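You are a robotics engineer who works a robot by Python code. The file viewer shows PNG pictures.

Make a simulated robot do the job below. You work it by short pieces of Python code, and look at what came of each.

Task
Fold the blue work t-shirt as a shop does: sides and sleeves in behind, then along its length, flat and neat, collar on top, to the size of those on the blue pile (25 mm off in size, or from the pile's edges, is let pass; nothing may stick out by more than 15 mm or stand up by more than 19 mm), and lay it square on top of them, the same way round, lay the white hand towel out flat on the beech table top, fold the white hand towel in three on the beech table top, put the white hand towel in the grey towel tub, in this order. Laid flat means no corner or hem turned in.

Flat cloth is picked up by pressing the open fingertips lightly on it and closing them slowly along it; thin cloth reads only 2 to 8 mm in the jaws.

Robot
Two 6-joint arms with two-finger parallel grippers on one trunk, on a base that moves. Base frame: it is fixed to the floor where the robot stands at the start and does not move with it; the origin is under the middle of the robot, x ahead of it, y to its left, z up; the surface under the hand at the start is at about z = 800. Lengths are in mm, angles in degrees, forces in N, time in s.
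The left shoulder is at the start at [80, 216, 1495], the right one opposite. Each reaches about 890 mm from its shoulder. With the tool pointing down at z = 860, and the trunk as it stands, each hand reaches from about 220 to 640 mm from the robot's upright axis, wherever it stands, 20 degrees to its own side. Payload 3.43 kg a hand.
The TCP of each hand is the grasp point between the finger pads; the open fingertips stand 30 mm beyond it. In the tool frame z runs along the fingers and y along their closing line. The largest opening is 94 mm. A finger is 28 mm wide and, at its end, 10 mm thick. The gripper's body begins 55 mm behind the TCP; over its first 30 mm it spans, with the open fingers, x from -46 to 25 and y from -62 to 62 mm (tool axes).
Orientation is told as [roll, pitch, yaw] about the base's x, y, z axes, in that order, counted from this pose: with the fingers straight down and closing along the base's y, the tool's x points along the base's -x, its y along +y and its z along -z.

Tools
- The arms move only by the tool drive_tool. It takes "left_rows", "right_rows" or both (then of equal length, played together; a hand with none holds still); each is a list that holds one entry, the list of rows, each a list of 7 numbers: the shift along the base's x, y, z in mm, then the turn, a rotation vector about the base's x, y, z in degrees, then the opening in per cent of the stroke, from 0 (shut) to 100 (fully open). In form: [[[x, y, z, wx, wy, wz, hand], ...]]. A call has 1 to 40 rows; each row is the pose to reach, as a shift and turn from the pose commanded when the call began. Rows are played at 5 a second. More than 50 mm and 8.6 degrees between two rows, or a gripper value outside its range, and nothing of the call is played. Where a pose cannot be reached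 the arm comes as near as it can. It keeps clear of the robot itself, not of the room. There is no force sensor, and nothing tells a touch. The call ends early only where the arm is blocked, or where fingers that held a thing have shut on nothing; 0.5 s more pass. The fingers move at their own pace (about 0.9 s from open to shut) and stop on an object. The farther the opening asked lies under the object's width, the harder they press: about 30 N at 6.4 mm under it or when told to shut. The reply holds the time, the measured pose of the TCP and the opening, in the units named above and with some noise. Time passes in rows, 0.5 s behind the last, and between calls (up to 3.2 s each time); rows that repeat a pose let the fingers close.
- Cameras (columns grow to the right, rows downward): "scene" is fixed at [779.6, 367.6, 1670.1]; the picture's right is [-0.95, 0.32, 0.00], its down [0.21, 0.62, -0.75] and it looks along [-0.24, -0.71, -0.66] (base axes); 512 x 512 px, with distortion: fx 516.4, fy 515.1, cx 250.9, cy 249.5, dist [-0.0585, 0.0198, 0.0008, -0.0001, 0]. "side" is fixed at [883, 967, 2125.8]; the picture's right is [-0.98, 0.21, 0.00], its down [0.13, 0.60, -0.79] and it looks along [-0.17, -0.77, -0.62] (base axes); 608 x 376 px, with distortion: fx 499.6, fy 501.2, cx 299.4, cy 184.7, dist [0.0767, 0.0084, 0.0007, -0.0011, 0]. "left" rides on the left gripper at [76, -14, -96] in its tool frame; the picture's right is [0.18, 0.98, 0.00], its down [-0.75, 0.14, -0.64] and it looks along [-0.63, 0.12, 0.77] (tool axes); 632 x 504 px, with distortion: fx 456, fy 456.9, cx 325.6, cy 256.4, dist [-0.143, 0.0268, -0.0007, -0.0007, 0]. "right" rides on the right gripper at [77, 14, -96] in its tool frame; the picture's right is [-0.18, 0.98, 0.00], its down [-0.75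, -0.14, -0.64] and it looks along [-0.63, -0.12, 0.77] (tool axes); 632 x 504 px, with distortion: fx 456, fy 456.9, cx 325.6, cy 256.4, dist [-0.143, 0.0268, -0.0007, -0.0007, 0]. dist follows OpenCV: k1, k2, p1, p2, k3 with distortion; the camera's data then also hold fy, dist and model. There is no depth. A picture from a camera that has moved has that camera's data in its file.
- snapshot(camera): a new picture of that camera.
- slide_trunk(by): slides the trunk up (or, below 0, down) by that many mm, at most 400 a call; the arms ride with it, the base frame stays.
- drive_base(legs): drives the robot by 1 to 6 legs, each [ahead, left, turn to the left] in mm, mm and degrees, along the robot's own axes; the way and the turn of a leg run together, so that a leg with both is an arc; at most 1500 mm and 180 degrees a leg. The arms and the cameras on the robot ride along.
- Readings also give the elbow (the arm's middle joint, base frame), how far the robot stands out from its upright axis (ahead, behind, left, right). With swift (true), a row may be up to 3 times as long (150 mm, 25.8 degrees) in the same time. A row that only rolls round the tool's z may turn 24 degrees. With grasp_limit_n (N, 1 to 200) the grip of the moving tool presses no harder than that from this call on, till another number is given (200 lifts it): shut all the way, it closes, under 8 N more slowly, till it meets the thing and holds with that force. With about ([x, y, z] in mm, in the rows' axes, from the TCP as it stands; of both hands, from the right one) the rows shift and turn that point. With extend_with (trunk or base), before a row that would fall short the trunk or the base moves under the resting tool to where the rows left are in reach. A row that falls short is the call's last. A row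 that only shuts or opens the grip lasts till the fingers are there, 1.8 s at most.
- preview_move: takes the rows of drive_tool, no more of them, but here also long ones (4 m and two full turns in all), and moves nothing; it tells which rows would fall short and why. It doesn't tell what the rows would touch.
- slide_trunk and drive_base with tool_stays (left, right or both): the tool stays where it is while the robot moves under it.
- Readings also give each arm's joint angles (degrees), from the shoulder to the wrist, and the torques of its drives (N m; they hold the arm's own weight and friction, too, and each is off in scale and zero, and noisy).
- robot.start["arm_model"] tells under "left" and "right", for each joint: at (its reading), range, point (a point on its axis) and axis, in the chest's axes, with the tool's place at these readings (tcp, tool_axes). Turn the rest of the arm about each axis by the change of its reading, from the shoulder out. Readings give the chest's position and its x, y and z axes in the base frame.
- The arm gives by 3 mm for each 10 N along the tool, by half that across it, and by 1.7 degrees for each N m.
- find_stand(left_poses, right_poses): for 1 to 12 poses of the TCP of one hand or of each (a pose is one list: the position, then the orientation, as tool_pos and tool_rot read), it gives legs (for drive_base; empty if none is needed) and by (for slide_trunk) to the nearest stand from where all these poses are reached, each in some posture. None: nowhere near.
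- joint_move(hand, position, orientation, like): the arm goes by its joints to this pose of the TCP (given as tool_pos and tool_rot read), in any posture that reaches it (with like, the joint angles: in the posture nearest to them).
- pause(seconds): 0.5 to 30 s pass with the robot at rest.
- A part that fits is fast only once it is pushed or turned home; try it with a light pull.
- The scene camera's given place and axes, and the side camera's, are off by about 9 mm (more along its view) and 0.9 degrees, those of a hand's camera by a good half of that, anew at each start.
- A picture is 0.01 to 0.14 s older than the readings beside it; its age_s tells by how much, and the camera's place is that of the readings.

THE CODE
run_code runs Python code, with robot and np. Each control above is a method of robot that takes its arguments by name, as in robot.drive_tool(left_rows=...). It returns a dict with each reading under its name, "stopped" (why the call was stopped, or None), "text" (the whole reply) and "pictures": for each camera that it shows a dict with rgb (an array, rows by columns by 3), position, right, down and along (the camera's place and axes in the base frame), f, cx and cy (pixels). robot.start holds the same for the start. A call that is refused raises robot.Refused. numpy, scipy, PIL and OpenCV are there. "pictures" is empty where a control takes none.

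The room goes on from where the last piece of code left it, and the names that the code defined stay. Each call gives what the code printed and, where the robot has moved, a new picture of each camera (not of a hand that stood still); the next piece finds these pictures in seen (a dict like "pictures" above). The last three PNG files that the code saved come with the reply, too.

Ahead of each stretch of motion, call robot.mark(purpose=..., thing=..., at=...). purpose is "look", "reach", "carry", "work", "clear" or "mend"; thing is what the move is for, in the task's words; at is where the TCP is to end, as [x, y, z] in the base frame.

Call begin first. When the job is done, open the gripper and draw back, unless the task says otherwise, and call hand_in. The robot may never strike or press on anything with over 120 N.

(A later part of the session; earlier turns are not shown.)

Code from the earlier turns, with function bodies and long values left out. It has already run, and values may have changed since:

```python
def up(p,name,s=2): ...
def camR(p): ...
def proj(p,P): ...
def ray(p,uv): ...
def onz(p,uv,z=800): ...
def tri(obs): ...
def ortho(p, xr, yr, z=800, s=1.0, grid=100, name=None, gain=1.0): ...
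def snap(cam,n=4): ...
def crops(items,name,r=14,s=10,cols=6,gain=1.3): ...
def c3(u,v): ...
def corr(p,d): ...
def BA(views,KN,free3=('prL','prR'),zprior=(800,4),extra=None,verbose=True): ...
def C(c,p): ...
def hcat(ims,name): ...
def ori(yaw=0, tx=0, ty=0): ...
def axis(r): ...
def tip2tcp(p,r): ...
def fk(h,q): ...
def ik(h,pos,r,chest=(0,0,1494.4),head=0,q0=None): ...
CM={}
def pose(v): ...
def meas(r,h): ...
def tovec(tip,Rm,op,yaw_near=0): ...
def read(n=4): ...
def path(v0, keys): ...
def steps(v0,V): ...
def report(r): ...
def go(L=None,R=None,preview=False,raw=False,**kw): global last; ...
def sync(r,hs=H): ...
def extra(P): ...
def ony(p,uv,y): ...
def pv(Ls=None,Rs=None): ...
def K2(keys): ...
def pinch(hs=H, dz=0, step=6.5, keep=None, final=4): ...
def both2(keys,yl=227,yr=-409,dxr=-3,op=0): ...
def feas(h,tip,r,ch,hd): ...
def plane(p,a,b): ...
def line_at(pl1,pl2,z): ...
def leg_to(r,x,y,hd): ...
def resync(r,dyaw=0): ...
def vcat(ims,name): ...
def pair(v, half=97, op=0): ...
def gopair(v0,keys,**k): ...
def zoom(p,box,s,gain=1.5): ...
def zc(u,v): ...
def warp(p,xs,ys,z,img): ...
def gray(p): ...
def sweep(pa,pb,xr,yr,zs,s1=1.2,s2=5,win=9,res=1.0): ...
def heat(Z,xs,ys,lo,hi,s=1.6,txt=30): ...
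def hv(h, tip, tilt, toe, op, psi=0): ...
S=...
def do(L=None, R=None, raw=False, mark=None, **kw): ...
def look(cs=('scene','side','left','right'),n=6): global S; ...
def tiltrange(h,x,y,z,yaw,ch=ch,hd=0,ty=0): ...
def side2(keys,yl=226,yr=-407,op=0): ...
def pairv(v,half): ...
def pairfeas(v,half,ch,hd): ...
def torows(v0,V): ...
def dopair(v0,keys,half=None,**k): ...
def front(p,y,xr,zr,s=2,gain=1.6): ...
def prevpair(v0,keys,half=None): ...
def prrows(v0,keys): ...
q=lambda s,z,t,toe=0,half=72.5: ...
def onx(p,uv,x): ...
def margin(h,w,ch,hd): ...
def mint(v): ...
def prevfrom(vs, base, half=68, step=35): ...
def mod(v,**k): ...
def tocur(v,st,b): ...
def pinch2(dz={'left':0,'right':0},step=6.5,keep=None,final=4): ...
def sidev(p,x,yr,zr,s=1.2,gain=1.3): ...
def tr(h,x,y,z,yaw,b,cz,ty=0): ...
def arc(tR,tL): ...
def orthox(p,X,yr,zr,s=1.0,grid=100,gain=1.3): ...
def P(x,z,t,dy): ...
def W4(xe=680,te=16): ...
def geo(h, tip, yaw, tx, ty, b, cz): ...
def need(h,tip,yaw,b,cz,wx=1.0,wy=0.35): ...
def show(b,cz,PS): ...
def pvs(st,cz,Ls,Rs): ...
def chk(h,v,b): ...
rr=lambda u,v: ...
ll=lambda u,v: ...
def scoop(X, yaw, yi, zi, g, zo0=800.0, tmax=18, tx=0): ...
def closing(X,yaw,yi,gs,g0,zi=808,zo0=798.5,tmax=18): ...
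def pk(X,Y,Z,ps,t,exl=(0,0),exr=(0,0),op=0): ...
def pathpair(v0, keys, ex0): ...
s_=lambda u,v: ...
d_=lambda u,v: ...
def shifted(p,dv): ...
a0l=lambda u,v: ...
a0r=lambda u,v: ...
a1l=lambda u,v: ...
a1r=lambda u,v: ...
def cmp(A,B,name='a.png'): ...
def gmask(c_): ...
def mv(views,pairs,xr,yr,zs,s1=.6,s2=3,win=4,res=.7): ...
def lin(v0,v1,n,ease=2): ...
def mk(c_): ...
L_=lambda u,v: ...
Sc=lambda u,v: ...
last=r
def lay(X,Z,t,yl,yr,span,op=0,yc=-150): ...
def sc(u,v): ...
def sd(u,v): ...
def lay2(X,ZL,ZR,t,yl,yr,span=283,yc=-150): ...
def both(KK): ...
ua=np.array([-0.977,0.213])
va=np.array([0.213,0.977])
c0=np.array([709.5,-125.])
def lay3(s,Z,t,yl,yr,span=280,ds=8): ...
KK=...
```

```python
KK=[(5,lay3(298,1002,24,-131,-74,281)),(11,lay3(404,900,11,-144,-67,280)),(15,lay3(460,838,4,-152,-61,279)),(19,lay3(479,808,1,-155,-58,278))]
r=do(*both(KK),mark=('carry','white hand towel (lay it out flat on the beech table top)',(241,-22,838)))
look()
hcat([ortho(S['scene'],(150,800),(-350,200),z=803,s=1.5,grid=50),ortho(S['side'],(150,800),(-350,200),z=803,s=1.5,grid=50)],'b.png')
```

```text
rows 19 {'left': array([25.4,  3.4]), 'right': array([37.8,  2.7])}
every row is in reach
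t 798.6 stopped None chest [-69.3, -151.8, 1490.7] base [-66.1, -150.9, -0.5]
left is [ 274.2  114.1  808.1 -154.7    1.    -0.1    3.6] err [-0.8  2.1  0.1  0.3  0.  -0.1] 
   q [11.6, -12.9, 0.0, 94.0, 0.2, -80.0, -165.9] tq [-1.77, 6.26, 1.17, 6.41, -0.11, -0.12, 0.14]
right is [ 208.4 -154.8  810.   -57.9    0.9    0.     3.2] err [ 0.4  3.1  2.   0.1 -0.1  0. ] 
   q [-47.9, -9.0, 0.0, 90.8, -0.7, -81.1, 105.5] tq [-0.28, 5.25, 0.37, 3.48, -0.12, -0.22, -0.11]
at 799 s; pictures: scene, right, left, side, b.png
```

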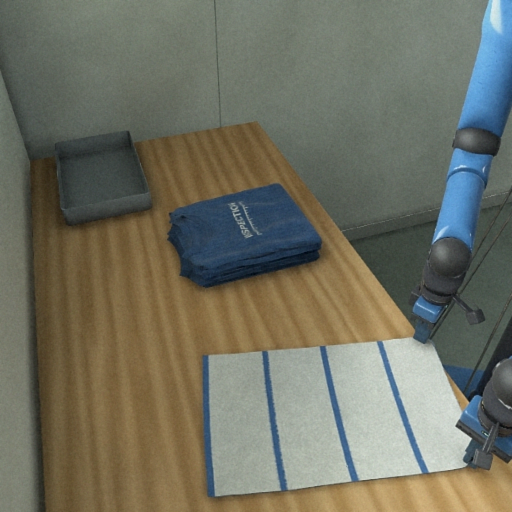

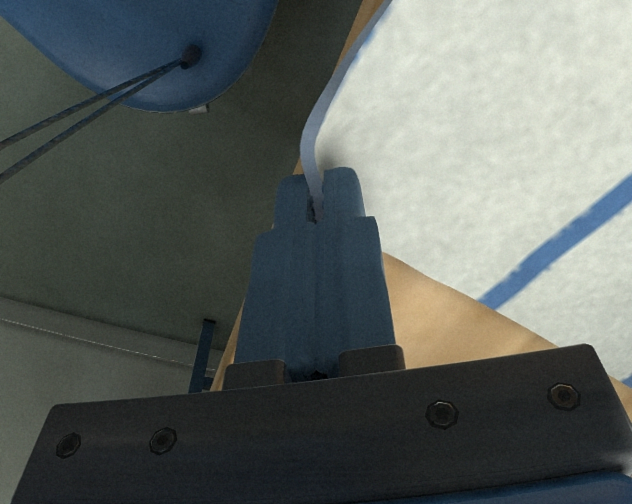

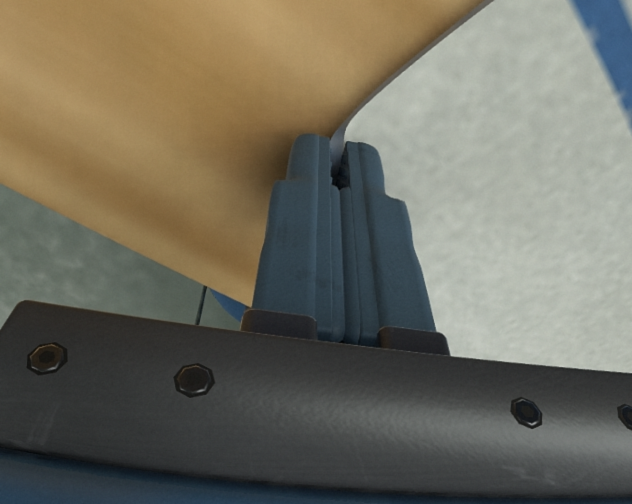

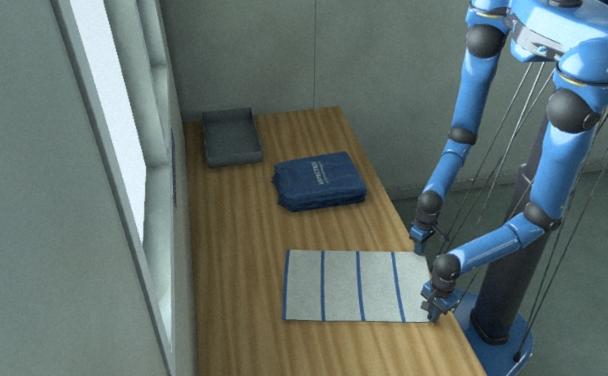

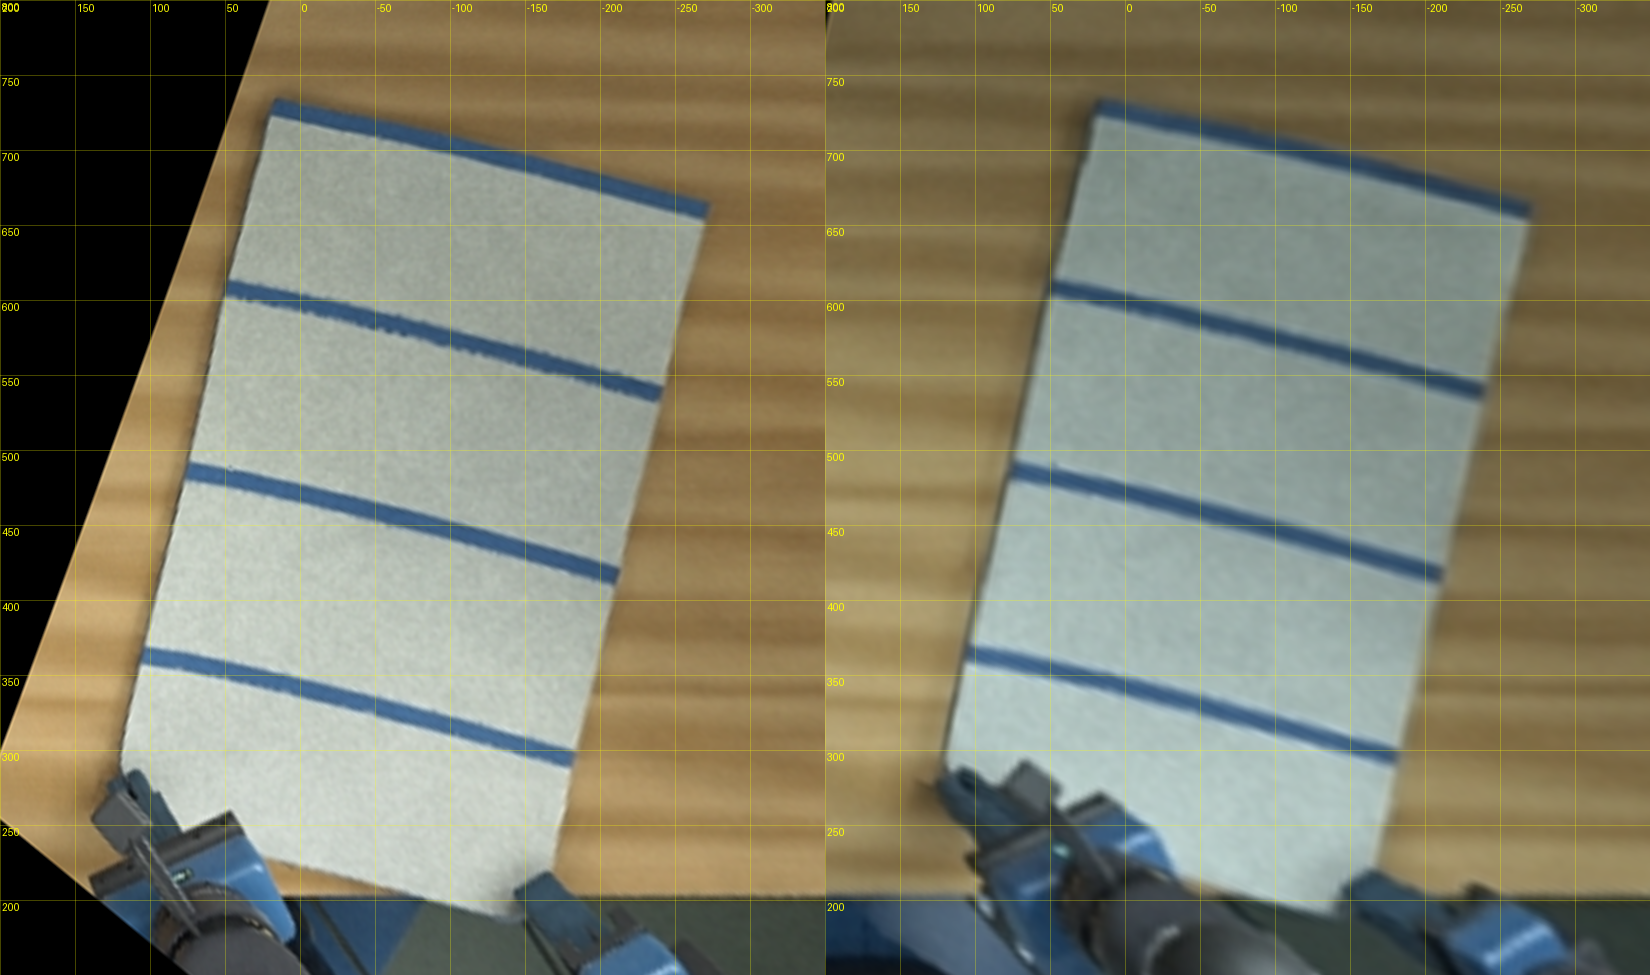

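```python
def pr(c,ps,Z,half=100,op=50,tx=0):
    v=np.array([-np.sin(np.radians(ps)),np.cos(np.radians(ps))])
    return np.array([*(c+v*half),Z,-90+ps,tx,0,op]),np.array([*(c-v*half),Z,-90+ps,tx,0,op])
l0,r0_=CM['left'].copy(),CM['right'].copy()
ph=pr(np.array([450.,-68.]),-13.3,850)
Lk=[(2,mod(l0,z=810,op=18)),(4,mod(l0,z=815,op=36)),(7,mod(l0,dx=15,z=865,op=50,dyaw=8)),(16,ph[0])]
Rk=[(2,mod(r0_,z=812,op=18)),(4,mod(r0_,z=817,op=36)),(7,mod(r0_,dx=15,z=865,op=50,dyaw=-6)),(16,ph[1])]
r=do(Lk,Rk,mark=('clear','white hand towel (let go; hands over its middle)',(450,-68,880)))
look()
hcat([ortho(S['scene'],(150,800),(-350,200),z=803,s=1.5,grid=50),ortho(S['side'],(150,800),(-350,200),z=803,s=1.5,grid=50)],'b.png')
```

```text
rows 16 {'left': array([31.9,  6.6]), 'right': array([32.2,  5.9])}
every row is in reach
t 802.5 stopped None chest [-69.0, -151.9, 1490.7] base [-66.2, -151.0, -0.5]
left is [ 473.    30.6  850.1 -103.3    0.1   -0.1   50.5] err [ 0.   1.3  0.1  0.   0.1 -0.1] 
   q [-3.6, 18.5, 0.0, 64.8, 0.1, -83.2, -99.3] tq [-1.65, 17.12, 1.1, 6.78, 0.02, -0.06, 0.08]
right is [ 426.7 -163.4  850.6 -103.1    0.1   -0.1   49.6] err [-0.3  2.   0.6  0.2  0.1 -0.1] 
   q [-26.6, 19.2, 0.0, 64.0, -0.2, -83.1, 129.3] tq [-0.28, 19.48, 0.33, 5.39, 0.0, 0.02, -0.12]
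at 803 s; pictures: scene, right, left, side, b.png
```

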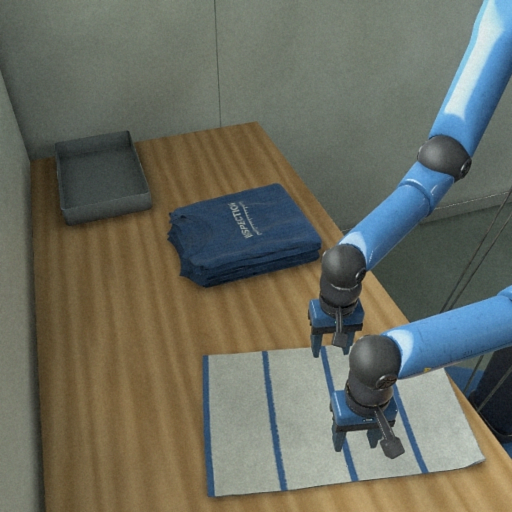

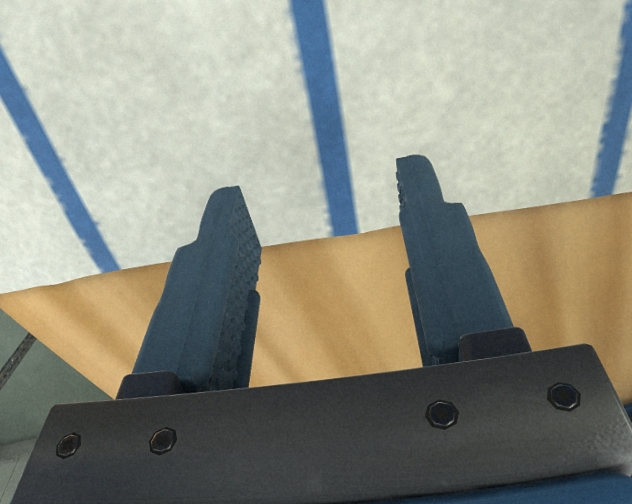

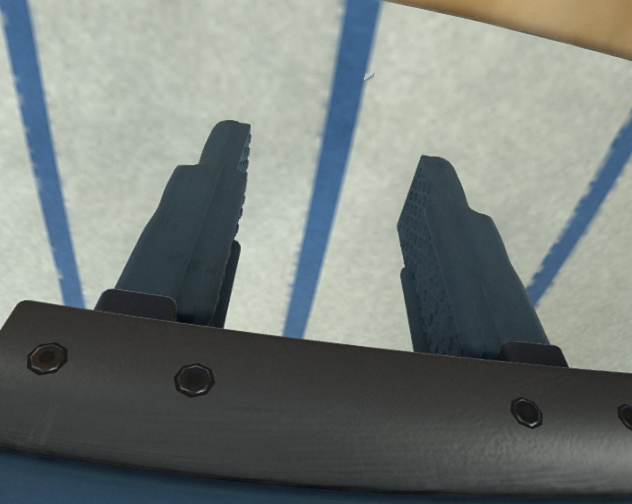

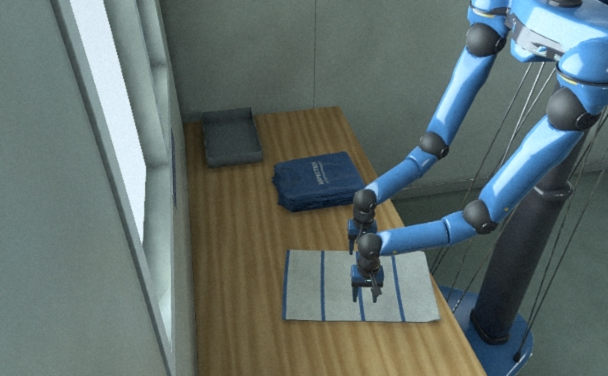

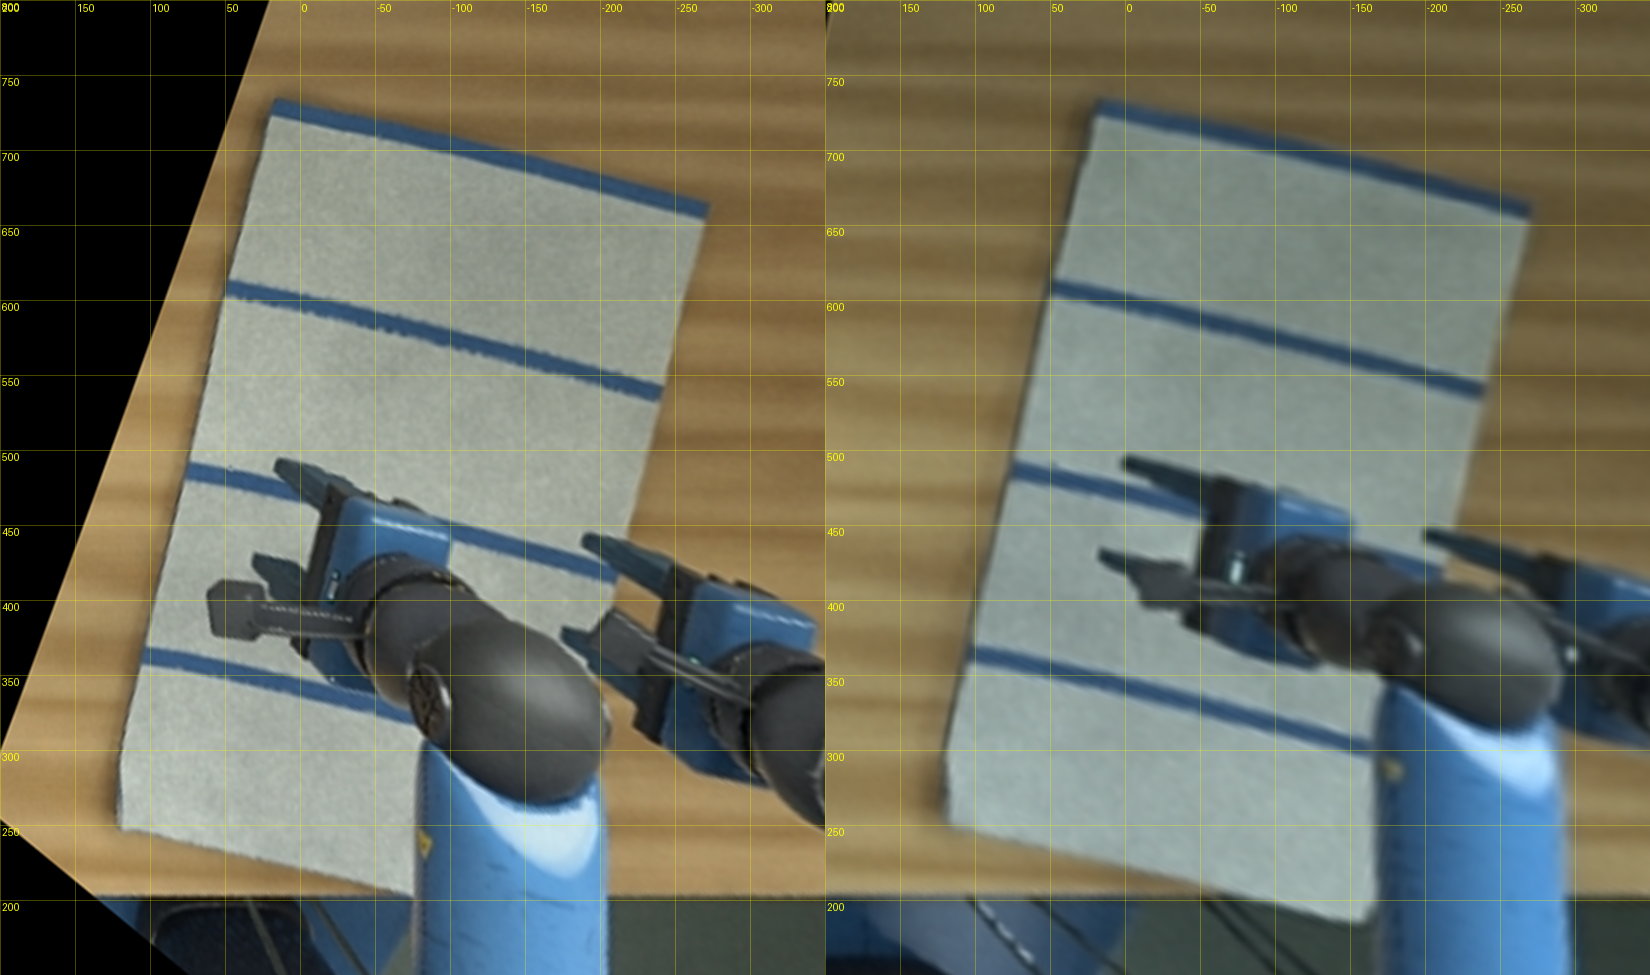

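```python
a=pr(np.array([450.,-68.]),-13.3,802); a1=pr(np.array([450.,-68.]),-13.3,810); b=pr(np.array([467.,-118.]),0,802)
Lr=lin(CM['left'],a1[0],4,1)+[mod(a[0],dz=3),a[0]]+lin(a[0],b[0],10)
Rr=lin(CM['right'],a1[1],4,1)+[mod(a[1],dz=3),a[1]]+lin(a[1],b[1],10)
r=do(Lr,Rr,raw=True,mark=('work','white hand towel (slide it square and wholly onto the table)',(467,-118,832)))
look()
hcat([ortho(S['scene'],(150,800),(-350,200),z=803,s=1.5,grid=50),ortho(S['side'],(150,800),(-350,200),z=803,s=1.5,grid=50)],'b.png')
```

```text
rows 16 {'left': array([13.3,  1.7]), 'right': array([13.3,  1.7])}
every row is in reach
t 806.3 stopped None chest [-70.2, -151.5, 1490.7] base [-66.1, -151.0, -0.5]
left is [467.4 -15.9 804.1 -90.1   0.4   0.2  50.3] err [ 0.4  2.1  2.1 -0.1  0.4  0.2] 
   q [-9.6, 21.8, 0.0, 51.1, -0.3, -72.6, -80.0] tq [-2.44, 16.09, 1.05, 4.35, 0.4, -0.02, 0.11]
right is [ 466.5 -215.1  804.3  -90.2    0.1    0.2   49.6] err [-0.5  2.9  2.3 -0.2  0.1  0.2] 
   q [-18.8, 26.9, 0.0, 42.6, 0.2, -69.4, 108.4] tq [-0.18, 19.43, 0.22, 4.38, -0.35, 0.11, -0.09]
at 806 s; pictures: scene, right, left, side, b.png
```

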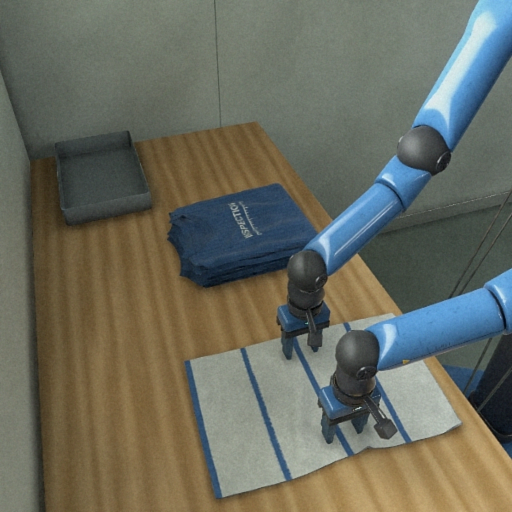

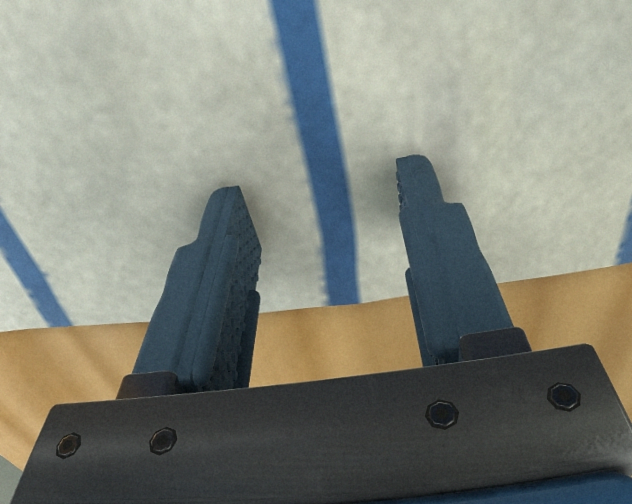

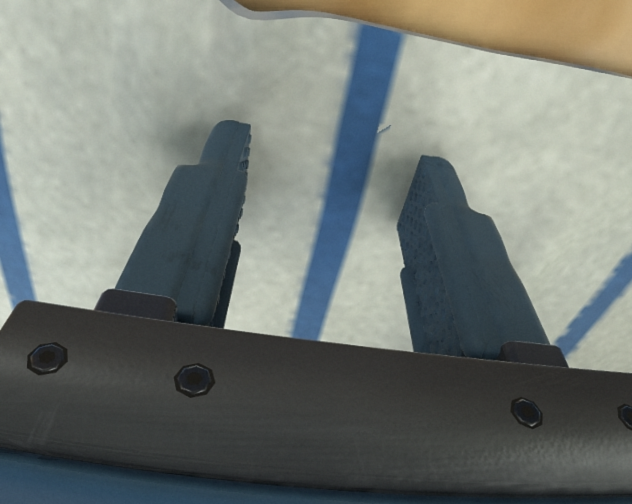

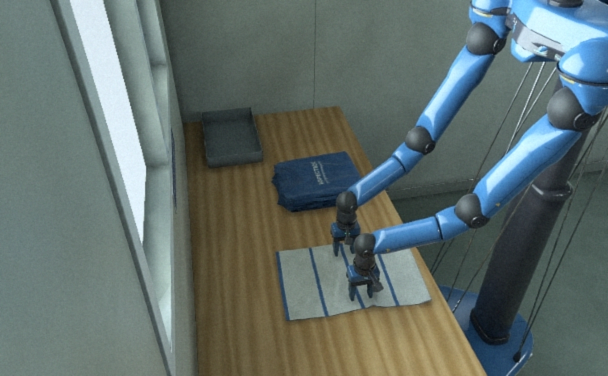

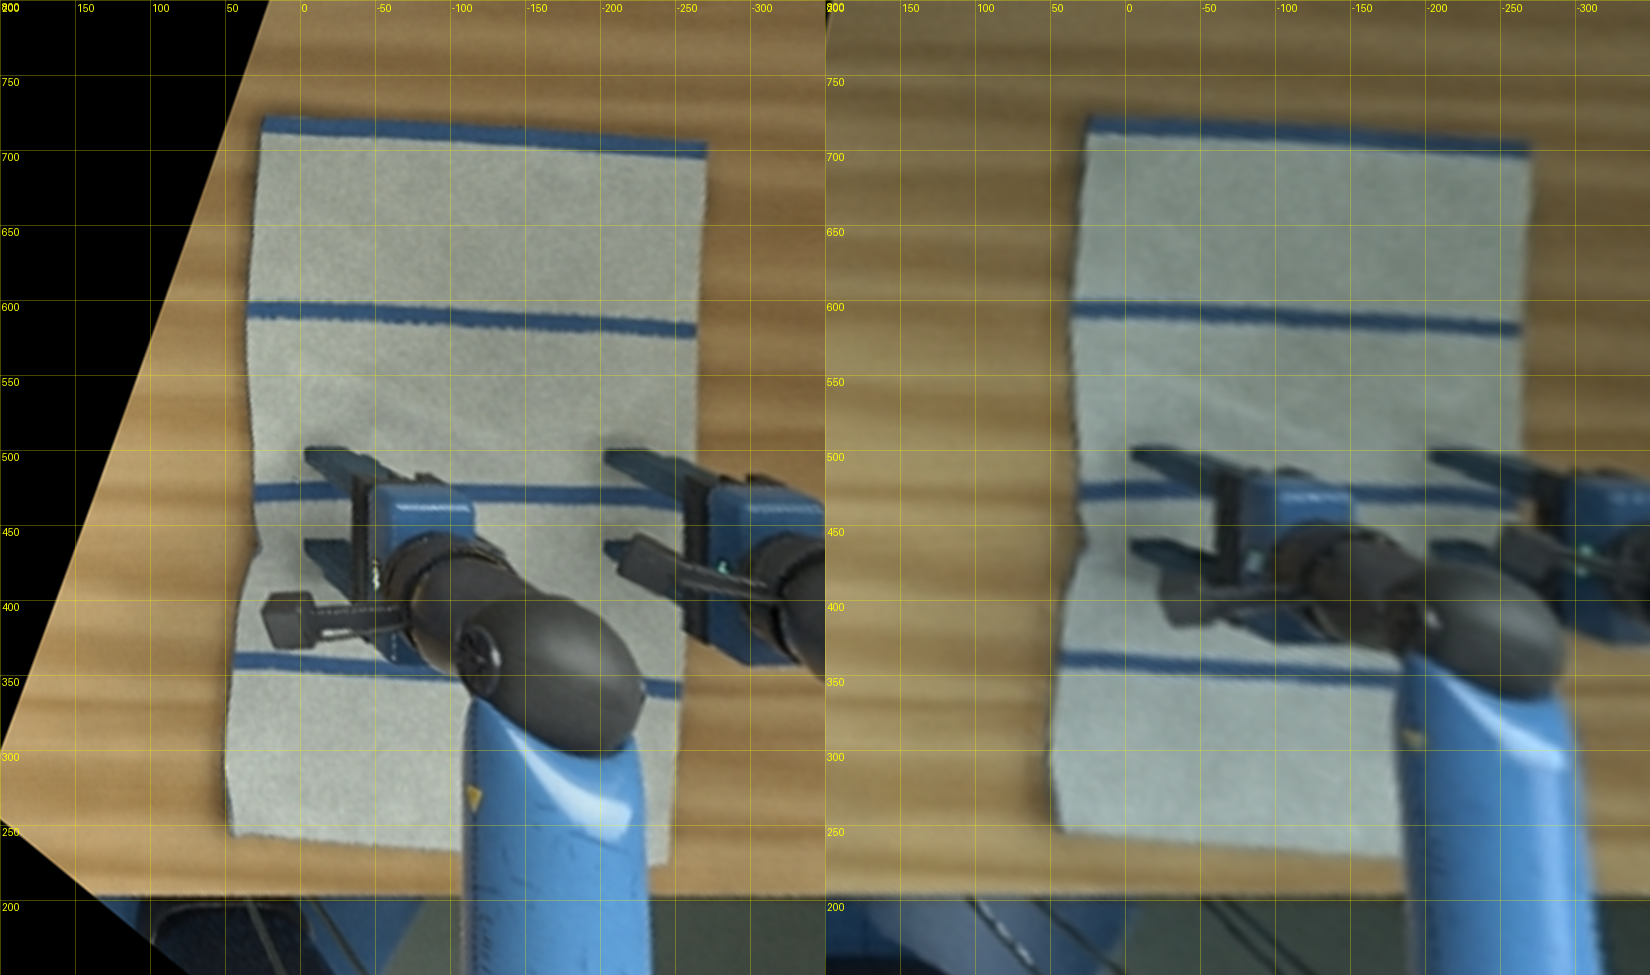

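```python
l0,r0_=CM['left'].copy(),CM['right'].copy()
Lk=[(3,mod(l0,z=835)),(8,mod(l0,x=350,y=5,z=880,yaw=-92)),(13,mod(l0,x=255,y=20,z=875,yaw=-93.5))]
Rk=[(3,mod(r0_,z=835)),(8,mod(r0_,x=340,y=-220,z=880,yaw=-92)),(13,mod(r0_,x=238,y=-220,z=875,yaw=-93.5))]
r=do(Lk,Rk,mark=('clear','white hand towel (hands off, toward its near corners)',(246,-100,905)))
look(n=10)
hcat([ortho(S['scene'],(150,800),(-350,200),z=803,s=1.5,grid=50),ortho(S['side'],(150,800),(-350,200),z=803,s=1.5,grid=50)],'b.png')
```

```text
rows 13 {'left': array([32.3,  0.5]), 'right': array([34.2,  0.5])}
every row is in reach
t 809.3 stopped None chest [-69.2, -151.9, 1490.7] base [-66.1, -151.0, -0.5]
left is [254.5  22.  875.1 -93.2  -0.2  -0.1  50.5] err [-0.5  2.   0.1  0.3 -0.2 -0.1] 
   q [-9.2, -17.3, 0.0, 109.7, 0.1, -92.6, -83.6] tq [-1.33, 5.53, 1.12, 6.88, 0.08, -0.15, 0.06]
right is [ 237.4 -218.2  875.7  -93.2   -0.1   -0.1   49.6] err [-0.6  1.8  0.7  0.3 -0.1 -0.1] 
   q [-33.7, -13.0, 0.0, 106.3, 0.0, -93.5, 126.5] tq [-0.03, 7.07, 0.31, 5.31, 0.11, -0.11, -0.17]
at 809 s; pictures: scene, right, left, side, b.png
```

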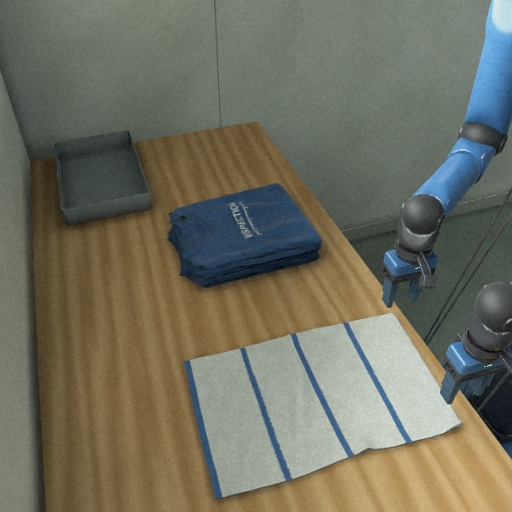

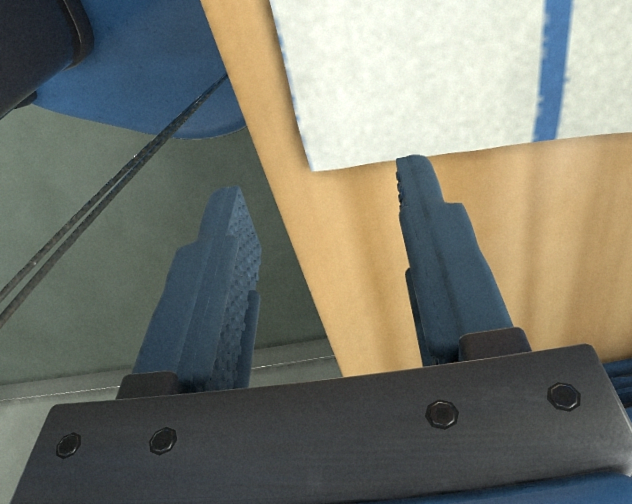

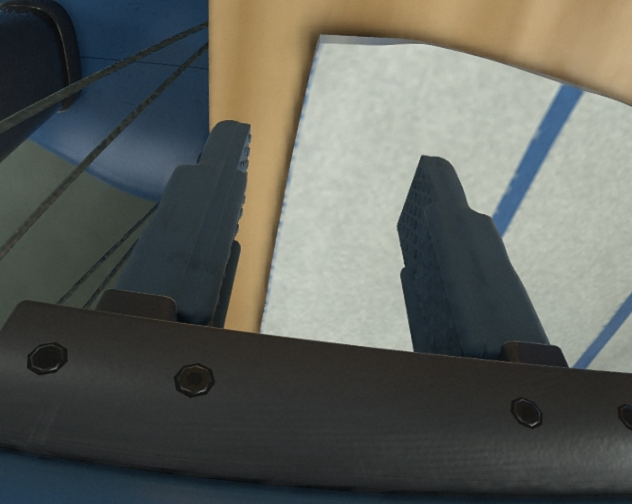

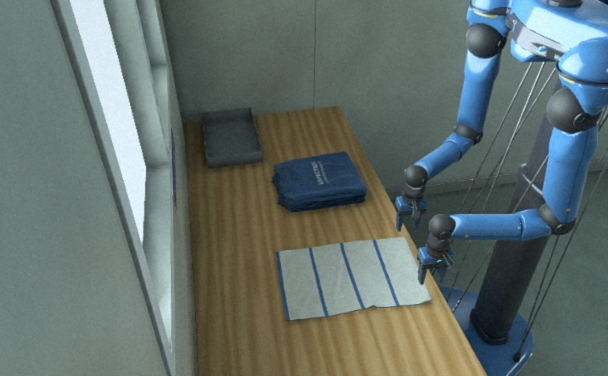

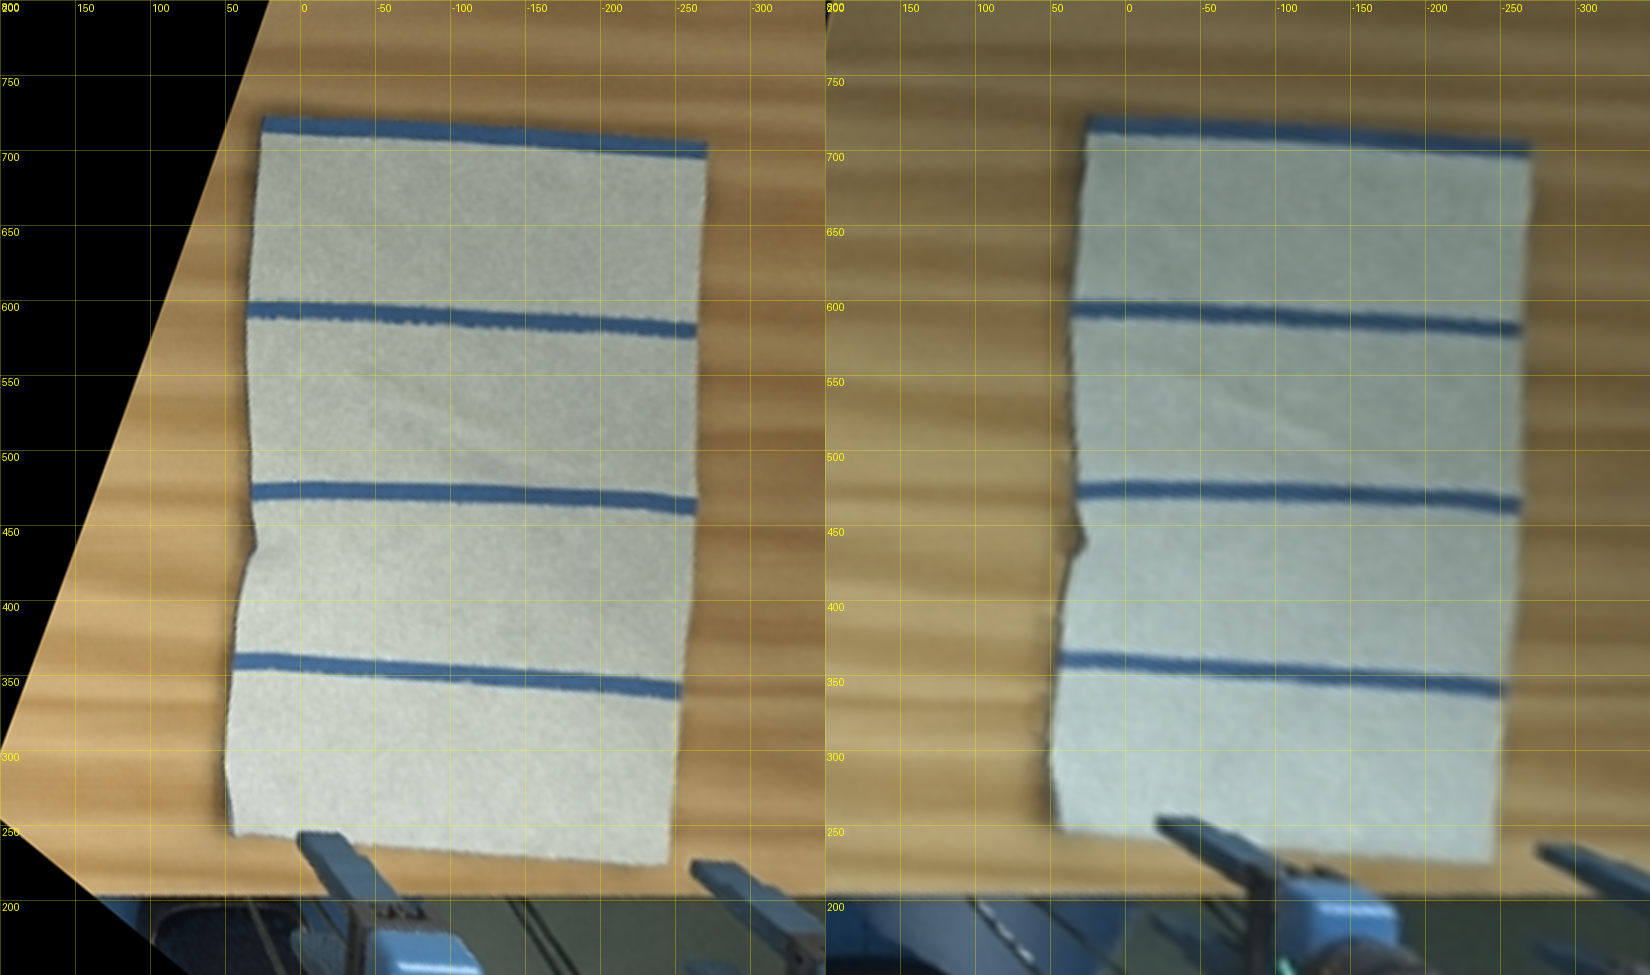

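```python
hcat([zoom(S['left'],(280,10,480,110),4,1.0),zoom(S['scene'],(330,400,480,480),6,1.1)],'a.png')
print('NL',tri([(S['left'],np.array([320.,35.])),(S['scene'],np.array([461.5,423.]))]))
print('NR',tri([(S['right'],np.array([312.,171.])),(S['scene'],np.array([393.5,313.]))]))
hcat([ortho(S['left'],(190,420),(-120,90),z=804,s=3,grid=20),ortho(S['right'],(190,420),(-320,-110),z=804,s=3,grid=20)],'b.png')
```

```text
NL (array([247.9,  48.3, 808.5]), [array([0.1, 0.8]), array([0.1, 0.1])])
NR (array([ 225.7, -240. ,  808.6]), [array([-2.4, -3.9]), array([-0.7, -0.8])])
at 809 s; pictures: a.png, b.png
```

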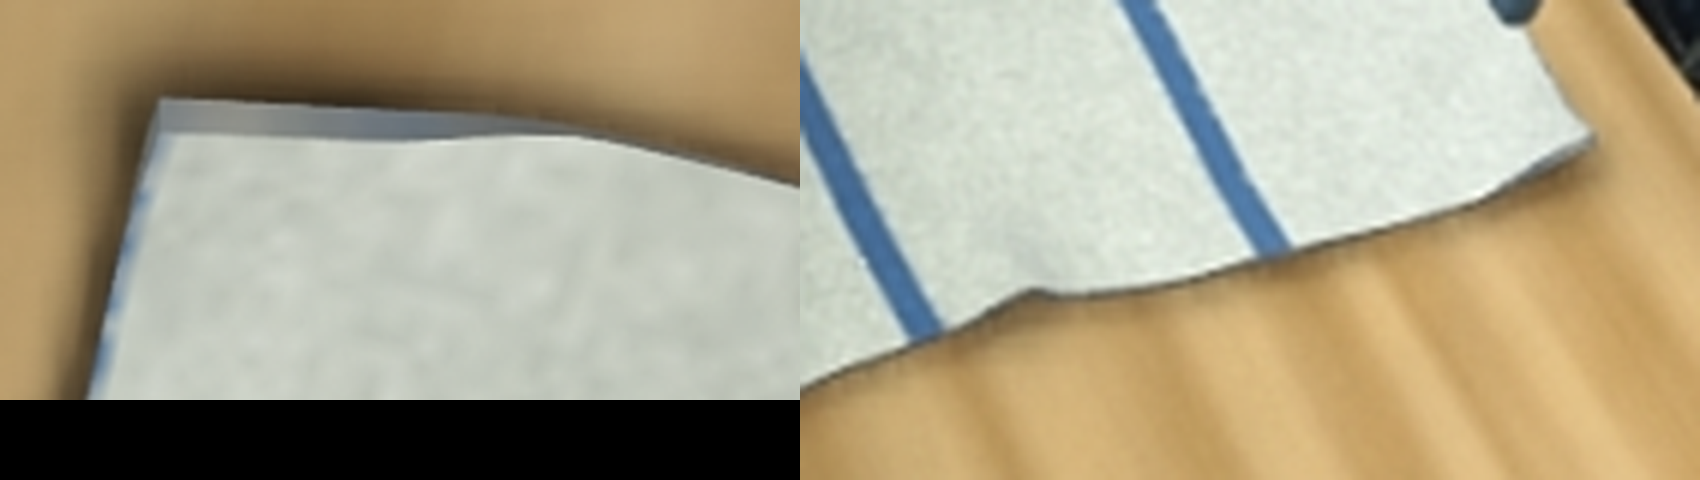

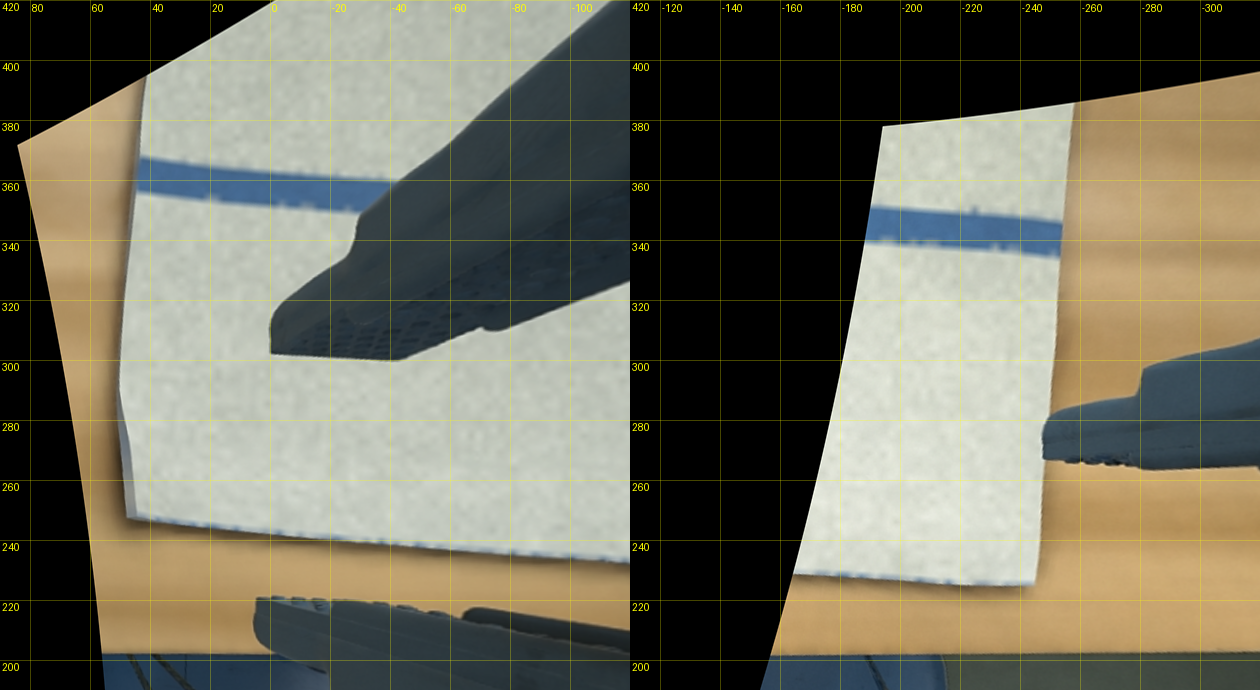

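```python
lA=np.array([277,32,802,-93.5,0,0,30.]); rA=np.array([256,-226,802,-93.5,0,0,30.])
lB=mod(lA,dx=-19,dy=3); rB=mod(rA,dx=-9,dy=0)
Lr=lin(CM['left'],mod(lA,z=810),5,1)+[mod(lA,z=804),lA]+lin(lA,lB,4,1)+[lB,mod(lB,z=812)]+lin(mod(lB,z=812),np.array([238,26,845,-93,0,0,40.]),4,1)
Rr=lin(CM['right'],mod(rA,z=810),5,1)+[mod(rA,z=804),rA]+lin(rA,rB,4,1)+[rB,mod(rB,z=812)]+lin(mod(rB,z=812),np.array([228,-219,845,-93,0,0,40.]),4,1)
r=do(Lr,Rr,raw=True,mark=('work','white hand towel (smooth it flat)',(233,-97,875)))
look(n=10)
hcat([ortho(S['scene'],(150,800),(-350,200),z=803,s=1.5,grid=50),ortho(S['side'],(150,800),(-350,200),z=803,s=1.5,grid=50)],'a.png')
hcat([ortho(S['left'],(180,380),(-120,90),z=804,s=3,grid=20),ortho(S['right'],(180,380),(-320,-110),z=804,s=3,grid=20)],'b.png')
```

```text
rows 17 {'left': array([17.4,  0.2]), 'right': array([16.9,  0.2])}
every row is in reach
t 813.1 stopped None chest [-69.2, -152.0, 1490.7] base [-66.1, -151.0, -0.5]
left is [237.9  27.8 844.9 -93.   -0.2  -0.1  38.4] err [-0.1  1.8 -0.1 -0.  -0.2 -0.1] 
   q [-8.3, -19.4, 0.0, 105.8, 0.2, -86.6, -84.3] tq [-1.4, 4.9, 1.09, 6.97, 0.11, -0.16, 0.07]
right is [ 227.5 -217.7  845.6  -92.8    0.2    0.1   38.8] err [-0.5  1.3  0.6  0.2  0.2  0.1] 
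   q [-35.1, -14.0, 0.0, 101.7, -0.1, -87.5, 127.4] tq [-0.15, 6.47, 0.35, 5.89, 0.16, -0.09, -0.17]
at 813 s; pictures: scene, right, left, side, a.png, b.png
```

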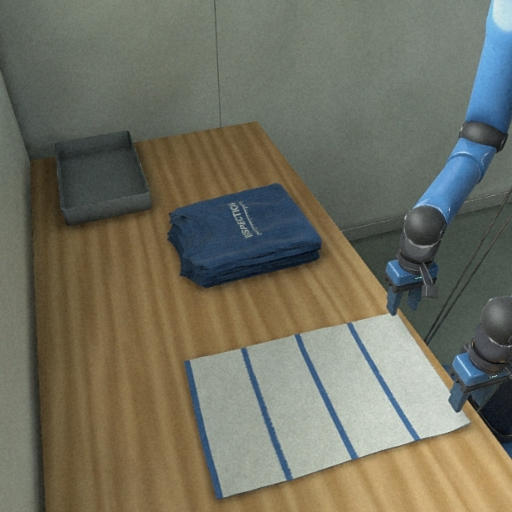

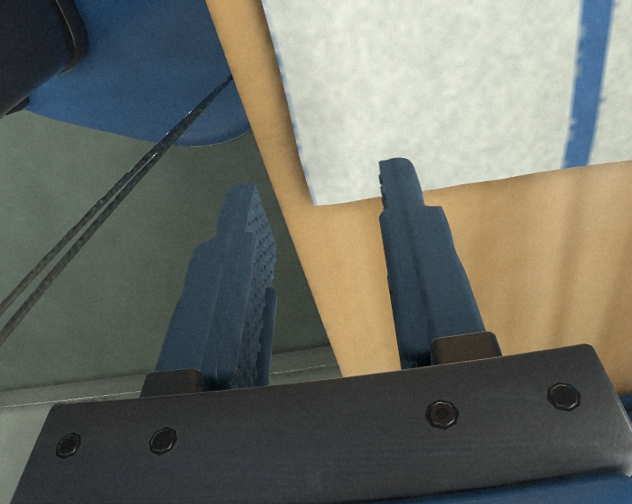

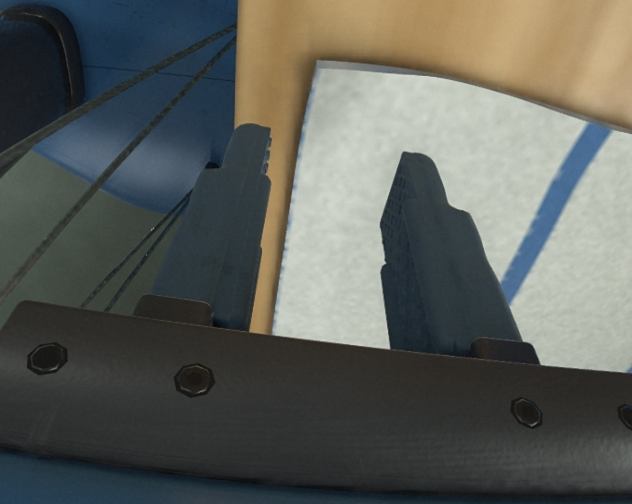

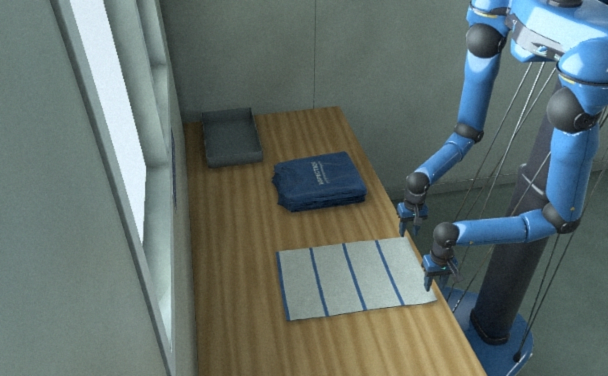

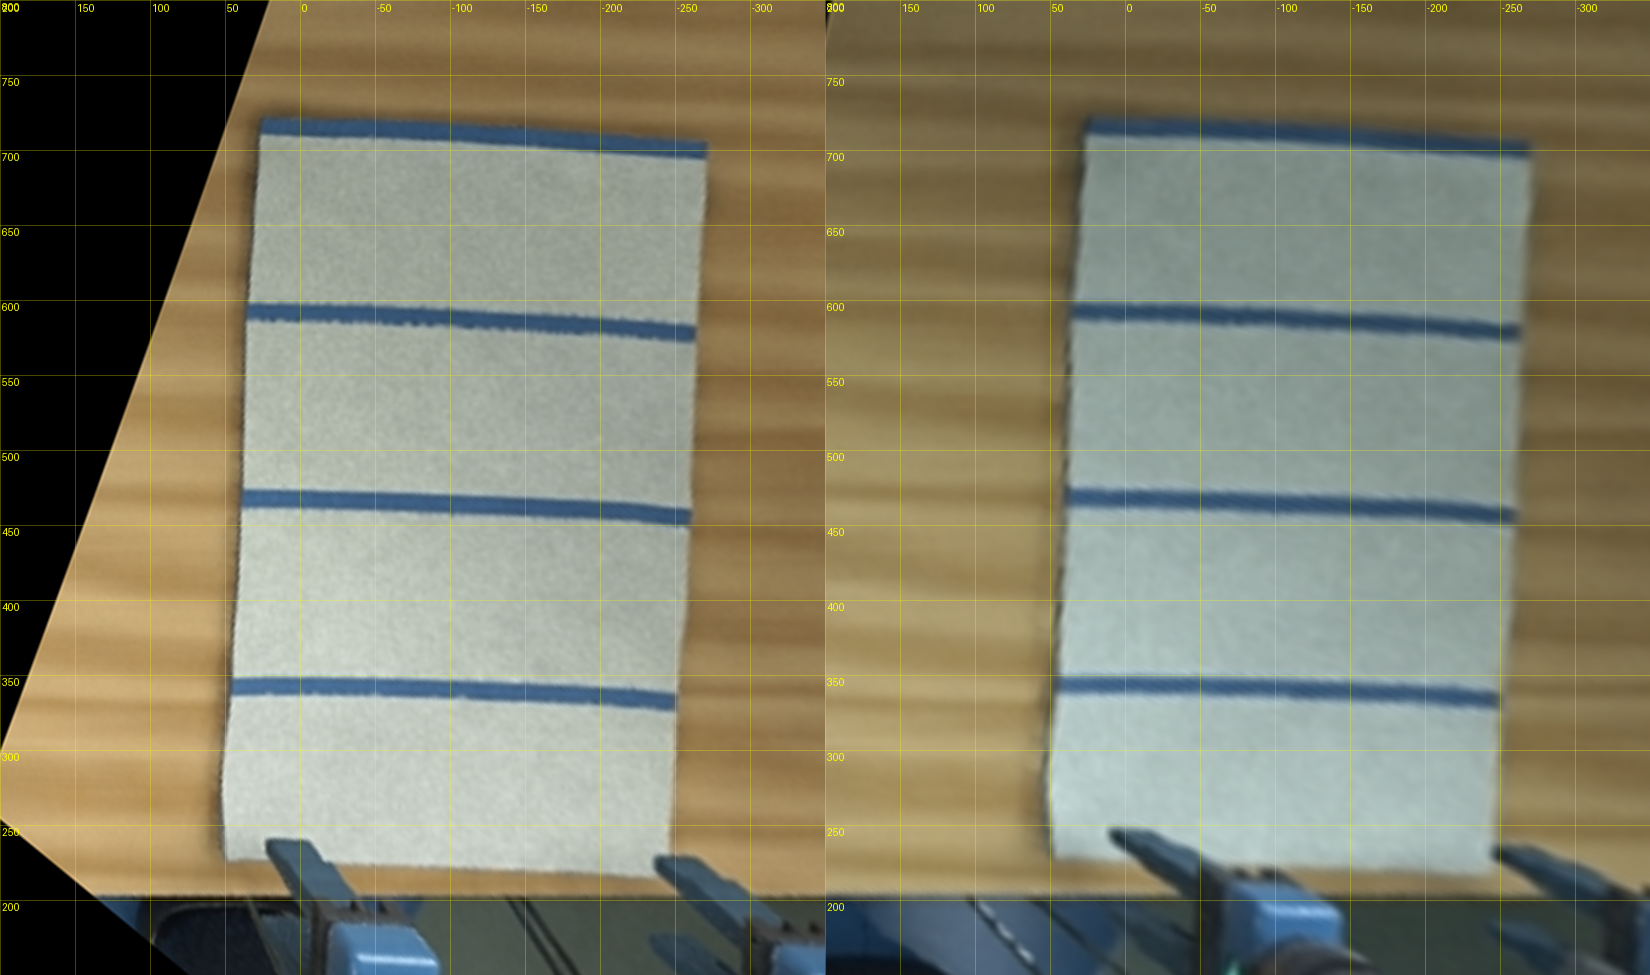

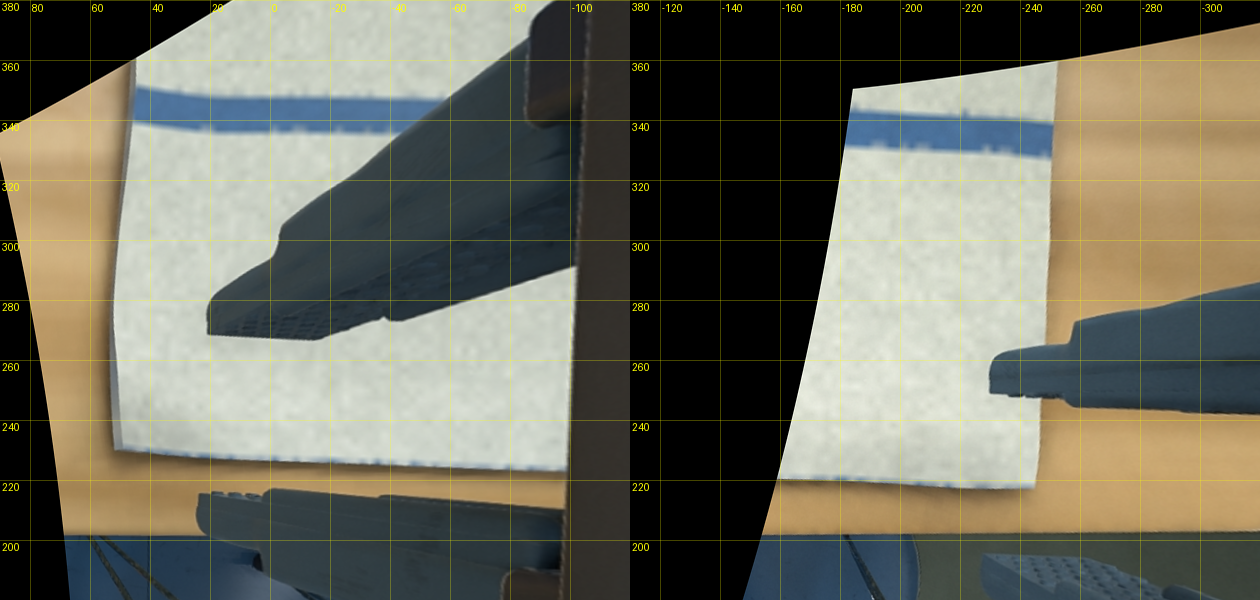

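```python
lP=np.array([237,26,801,-92.5,7,0,31.]); rP=np.array([226.5,-223.5,801,-92.5,7,0,31.])
print(pv([lP,mod(lP,x=383,y=19,z=912,tx=5),mod(lP,x=529,y=12,z=811,tx=8),mod(lP,x=535,y=12,z=850,tx=8)],[rP,mod(rP,x=371,y=-230,z=912,tx=5),mod(rP,x=515,y=-237.5,z=811,tx=8),mod(rP,x=521,y=-237.5,z=850,tx=8)]))
Lr=lin(CM['left'],mod(lP,z=809),5,1)+[mod(lP,z=804),lP,lP]
Rr=lin(CM['right'],mod(rP,z=809),5,1)+[mod(rP,z=804),rP,rP]
r=do(Lr,Rr,raw=True,mark=('reach','white hand towel (near hem, both corners)',(232,-99,831)))
```

```text
every row is in reach
rows 8 {'left': array([9.2, 1.8]), 'right': array([9.2, 1.8])}
every row is in reach
t 814.9 stopped None chest [-70.1, -152.1, 1490.9] base [-66.1, -150.9, -0.5]
left is [236.5  27.7 803.2 -92.6   7.   -0.1  32.5] err [-0.5  1.7  2.2 -0.1  0.  -0.1] 
   q [-9.7, -22.2, 0.0, 99.7, -1.2, -70.6, -82.2] tq [-1.84, 3.31, 1.16, 3.93, 0.29, 0.04, 0.09]
right is [ 226.  -221.5  803.3  -92.4    7.    -0.1   31.6] err [-0.5  2.   2.3  0.1  0.  -0.1] 
   q [-38.3, -16.2, 0.0, 95.4, -4.5, -73.8, 131.4] tq [-0.57, 3.76, 0.49, 4.18, 0.33, -0.04, -0.15]
at 815 s; pictures: scene, right, left, side
```

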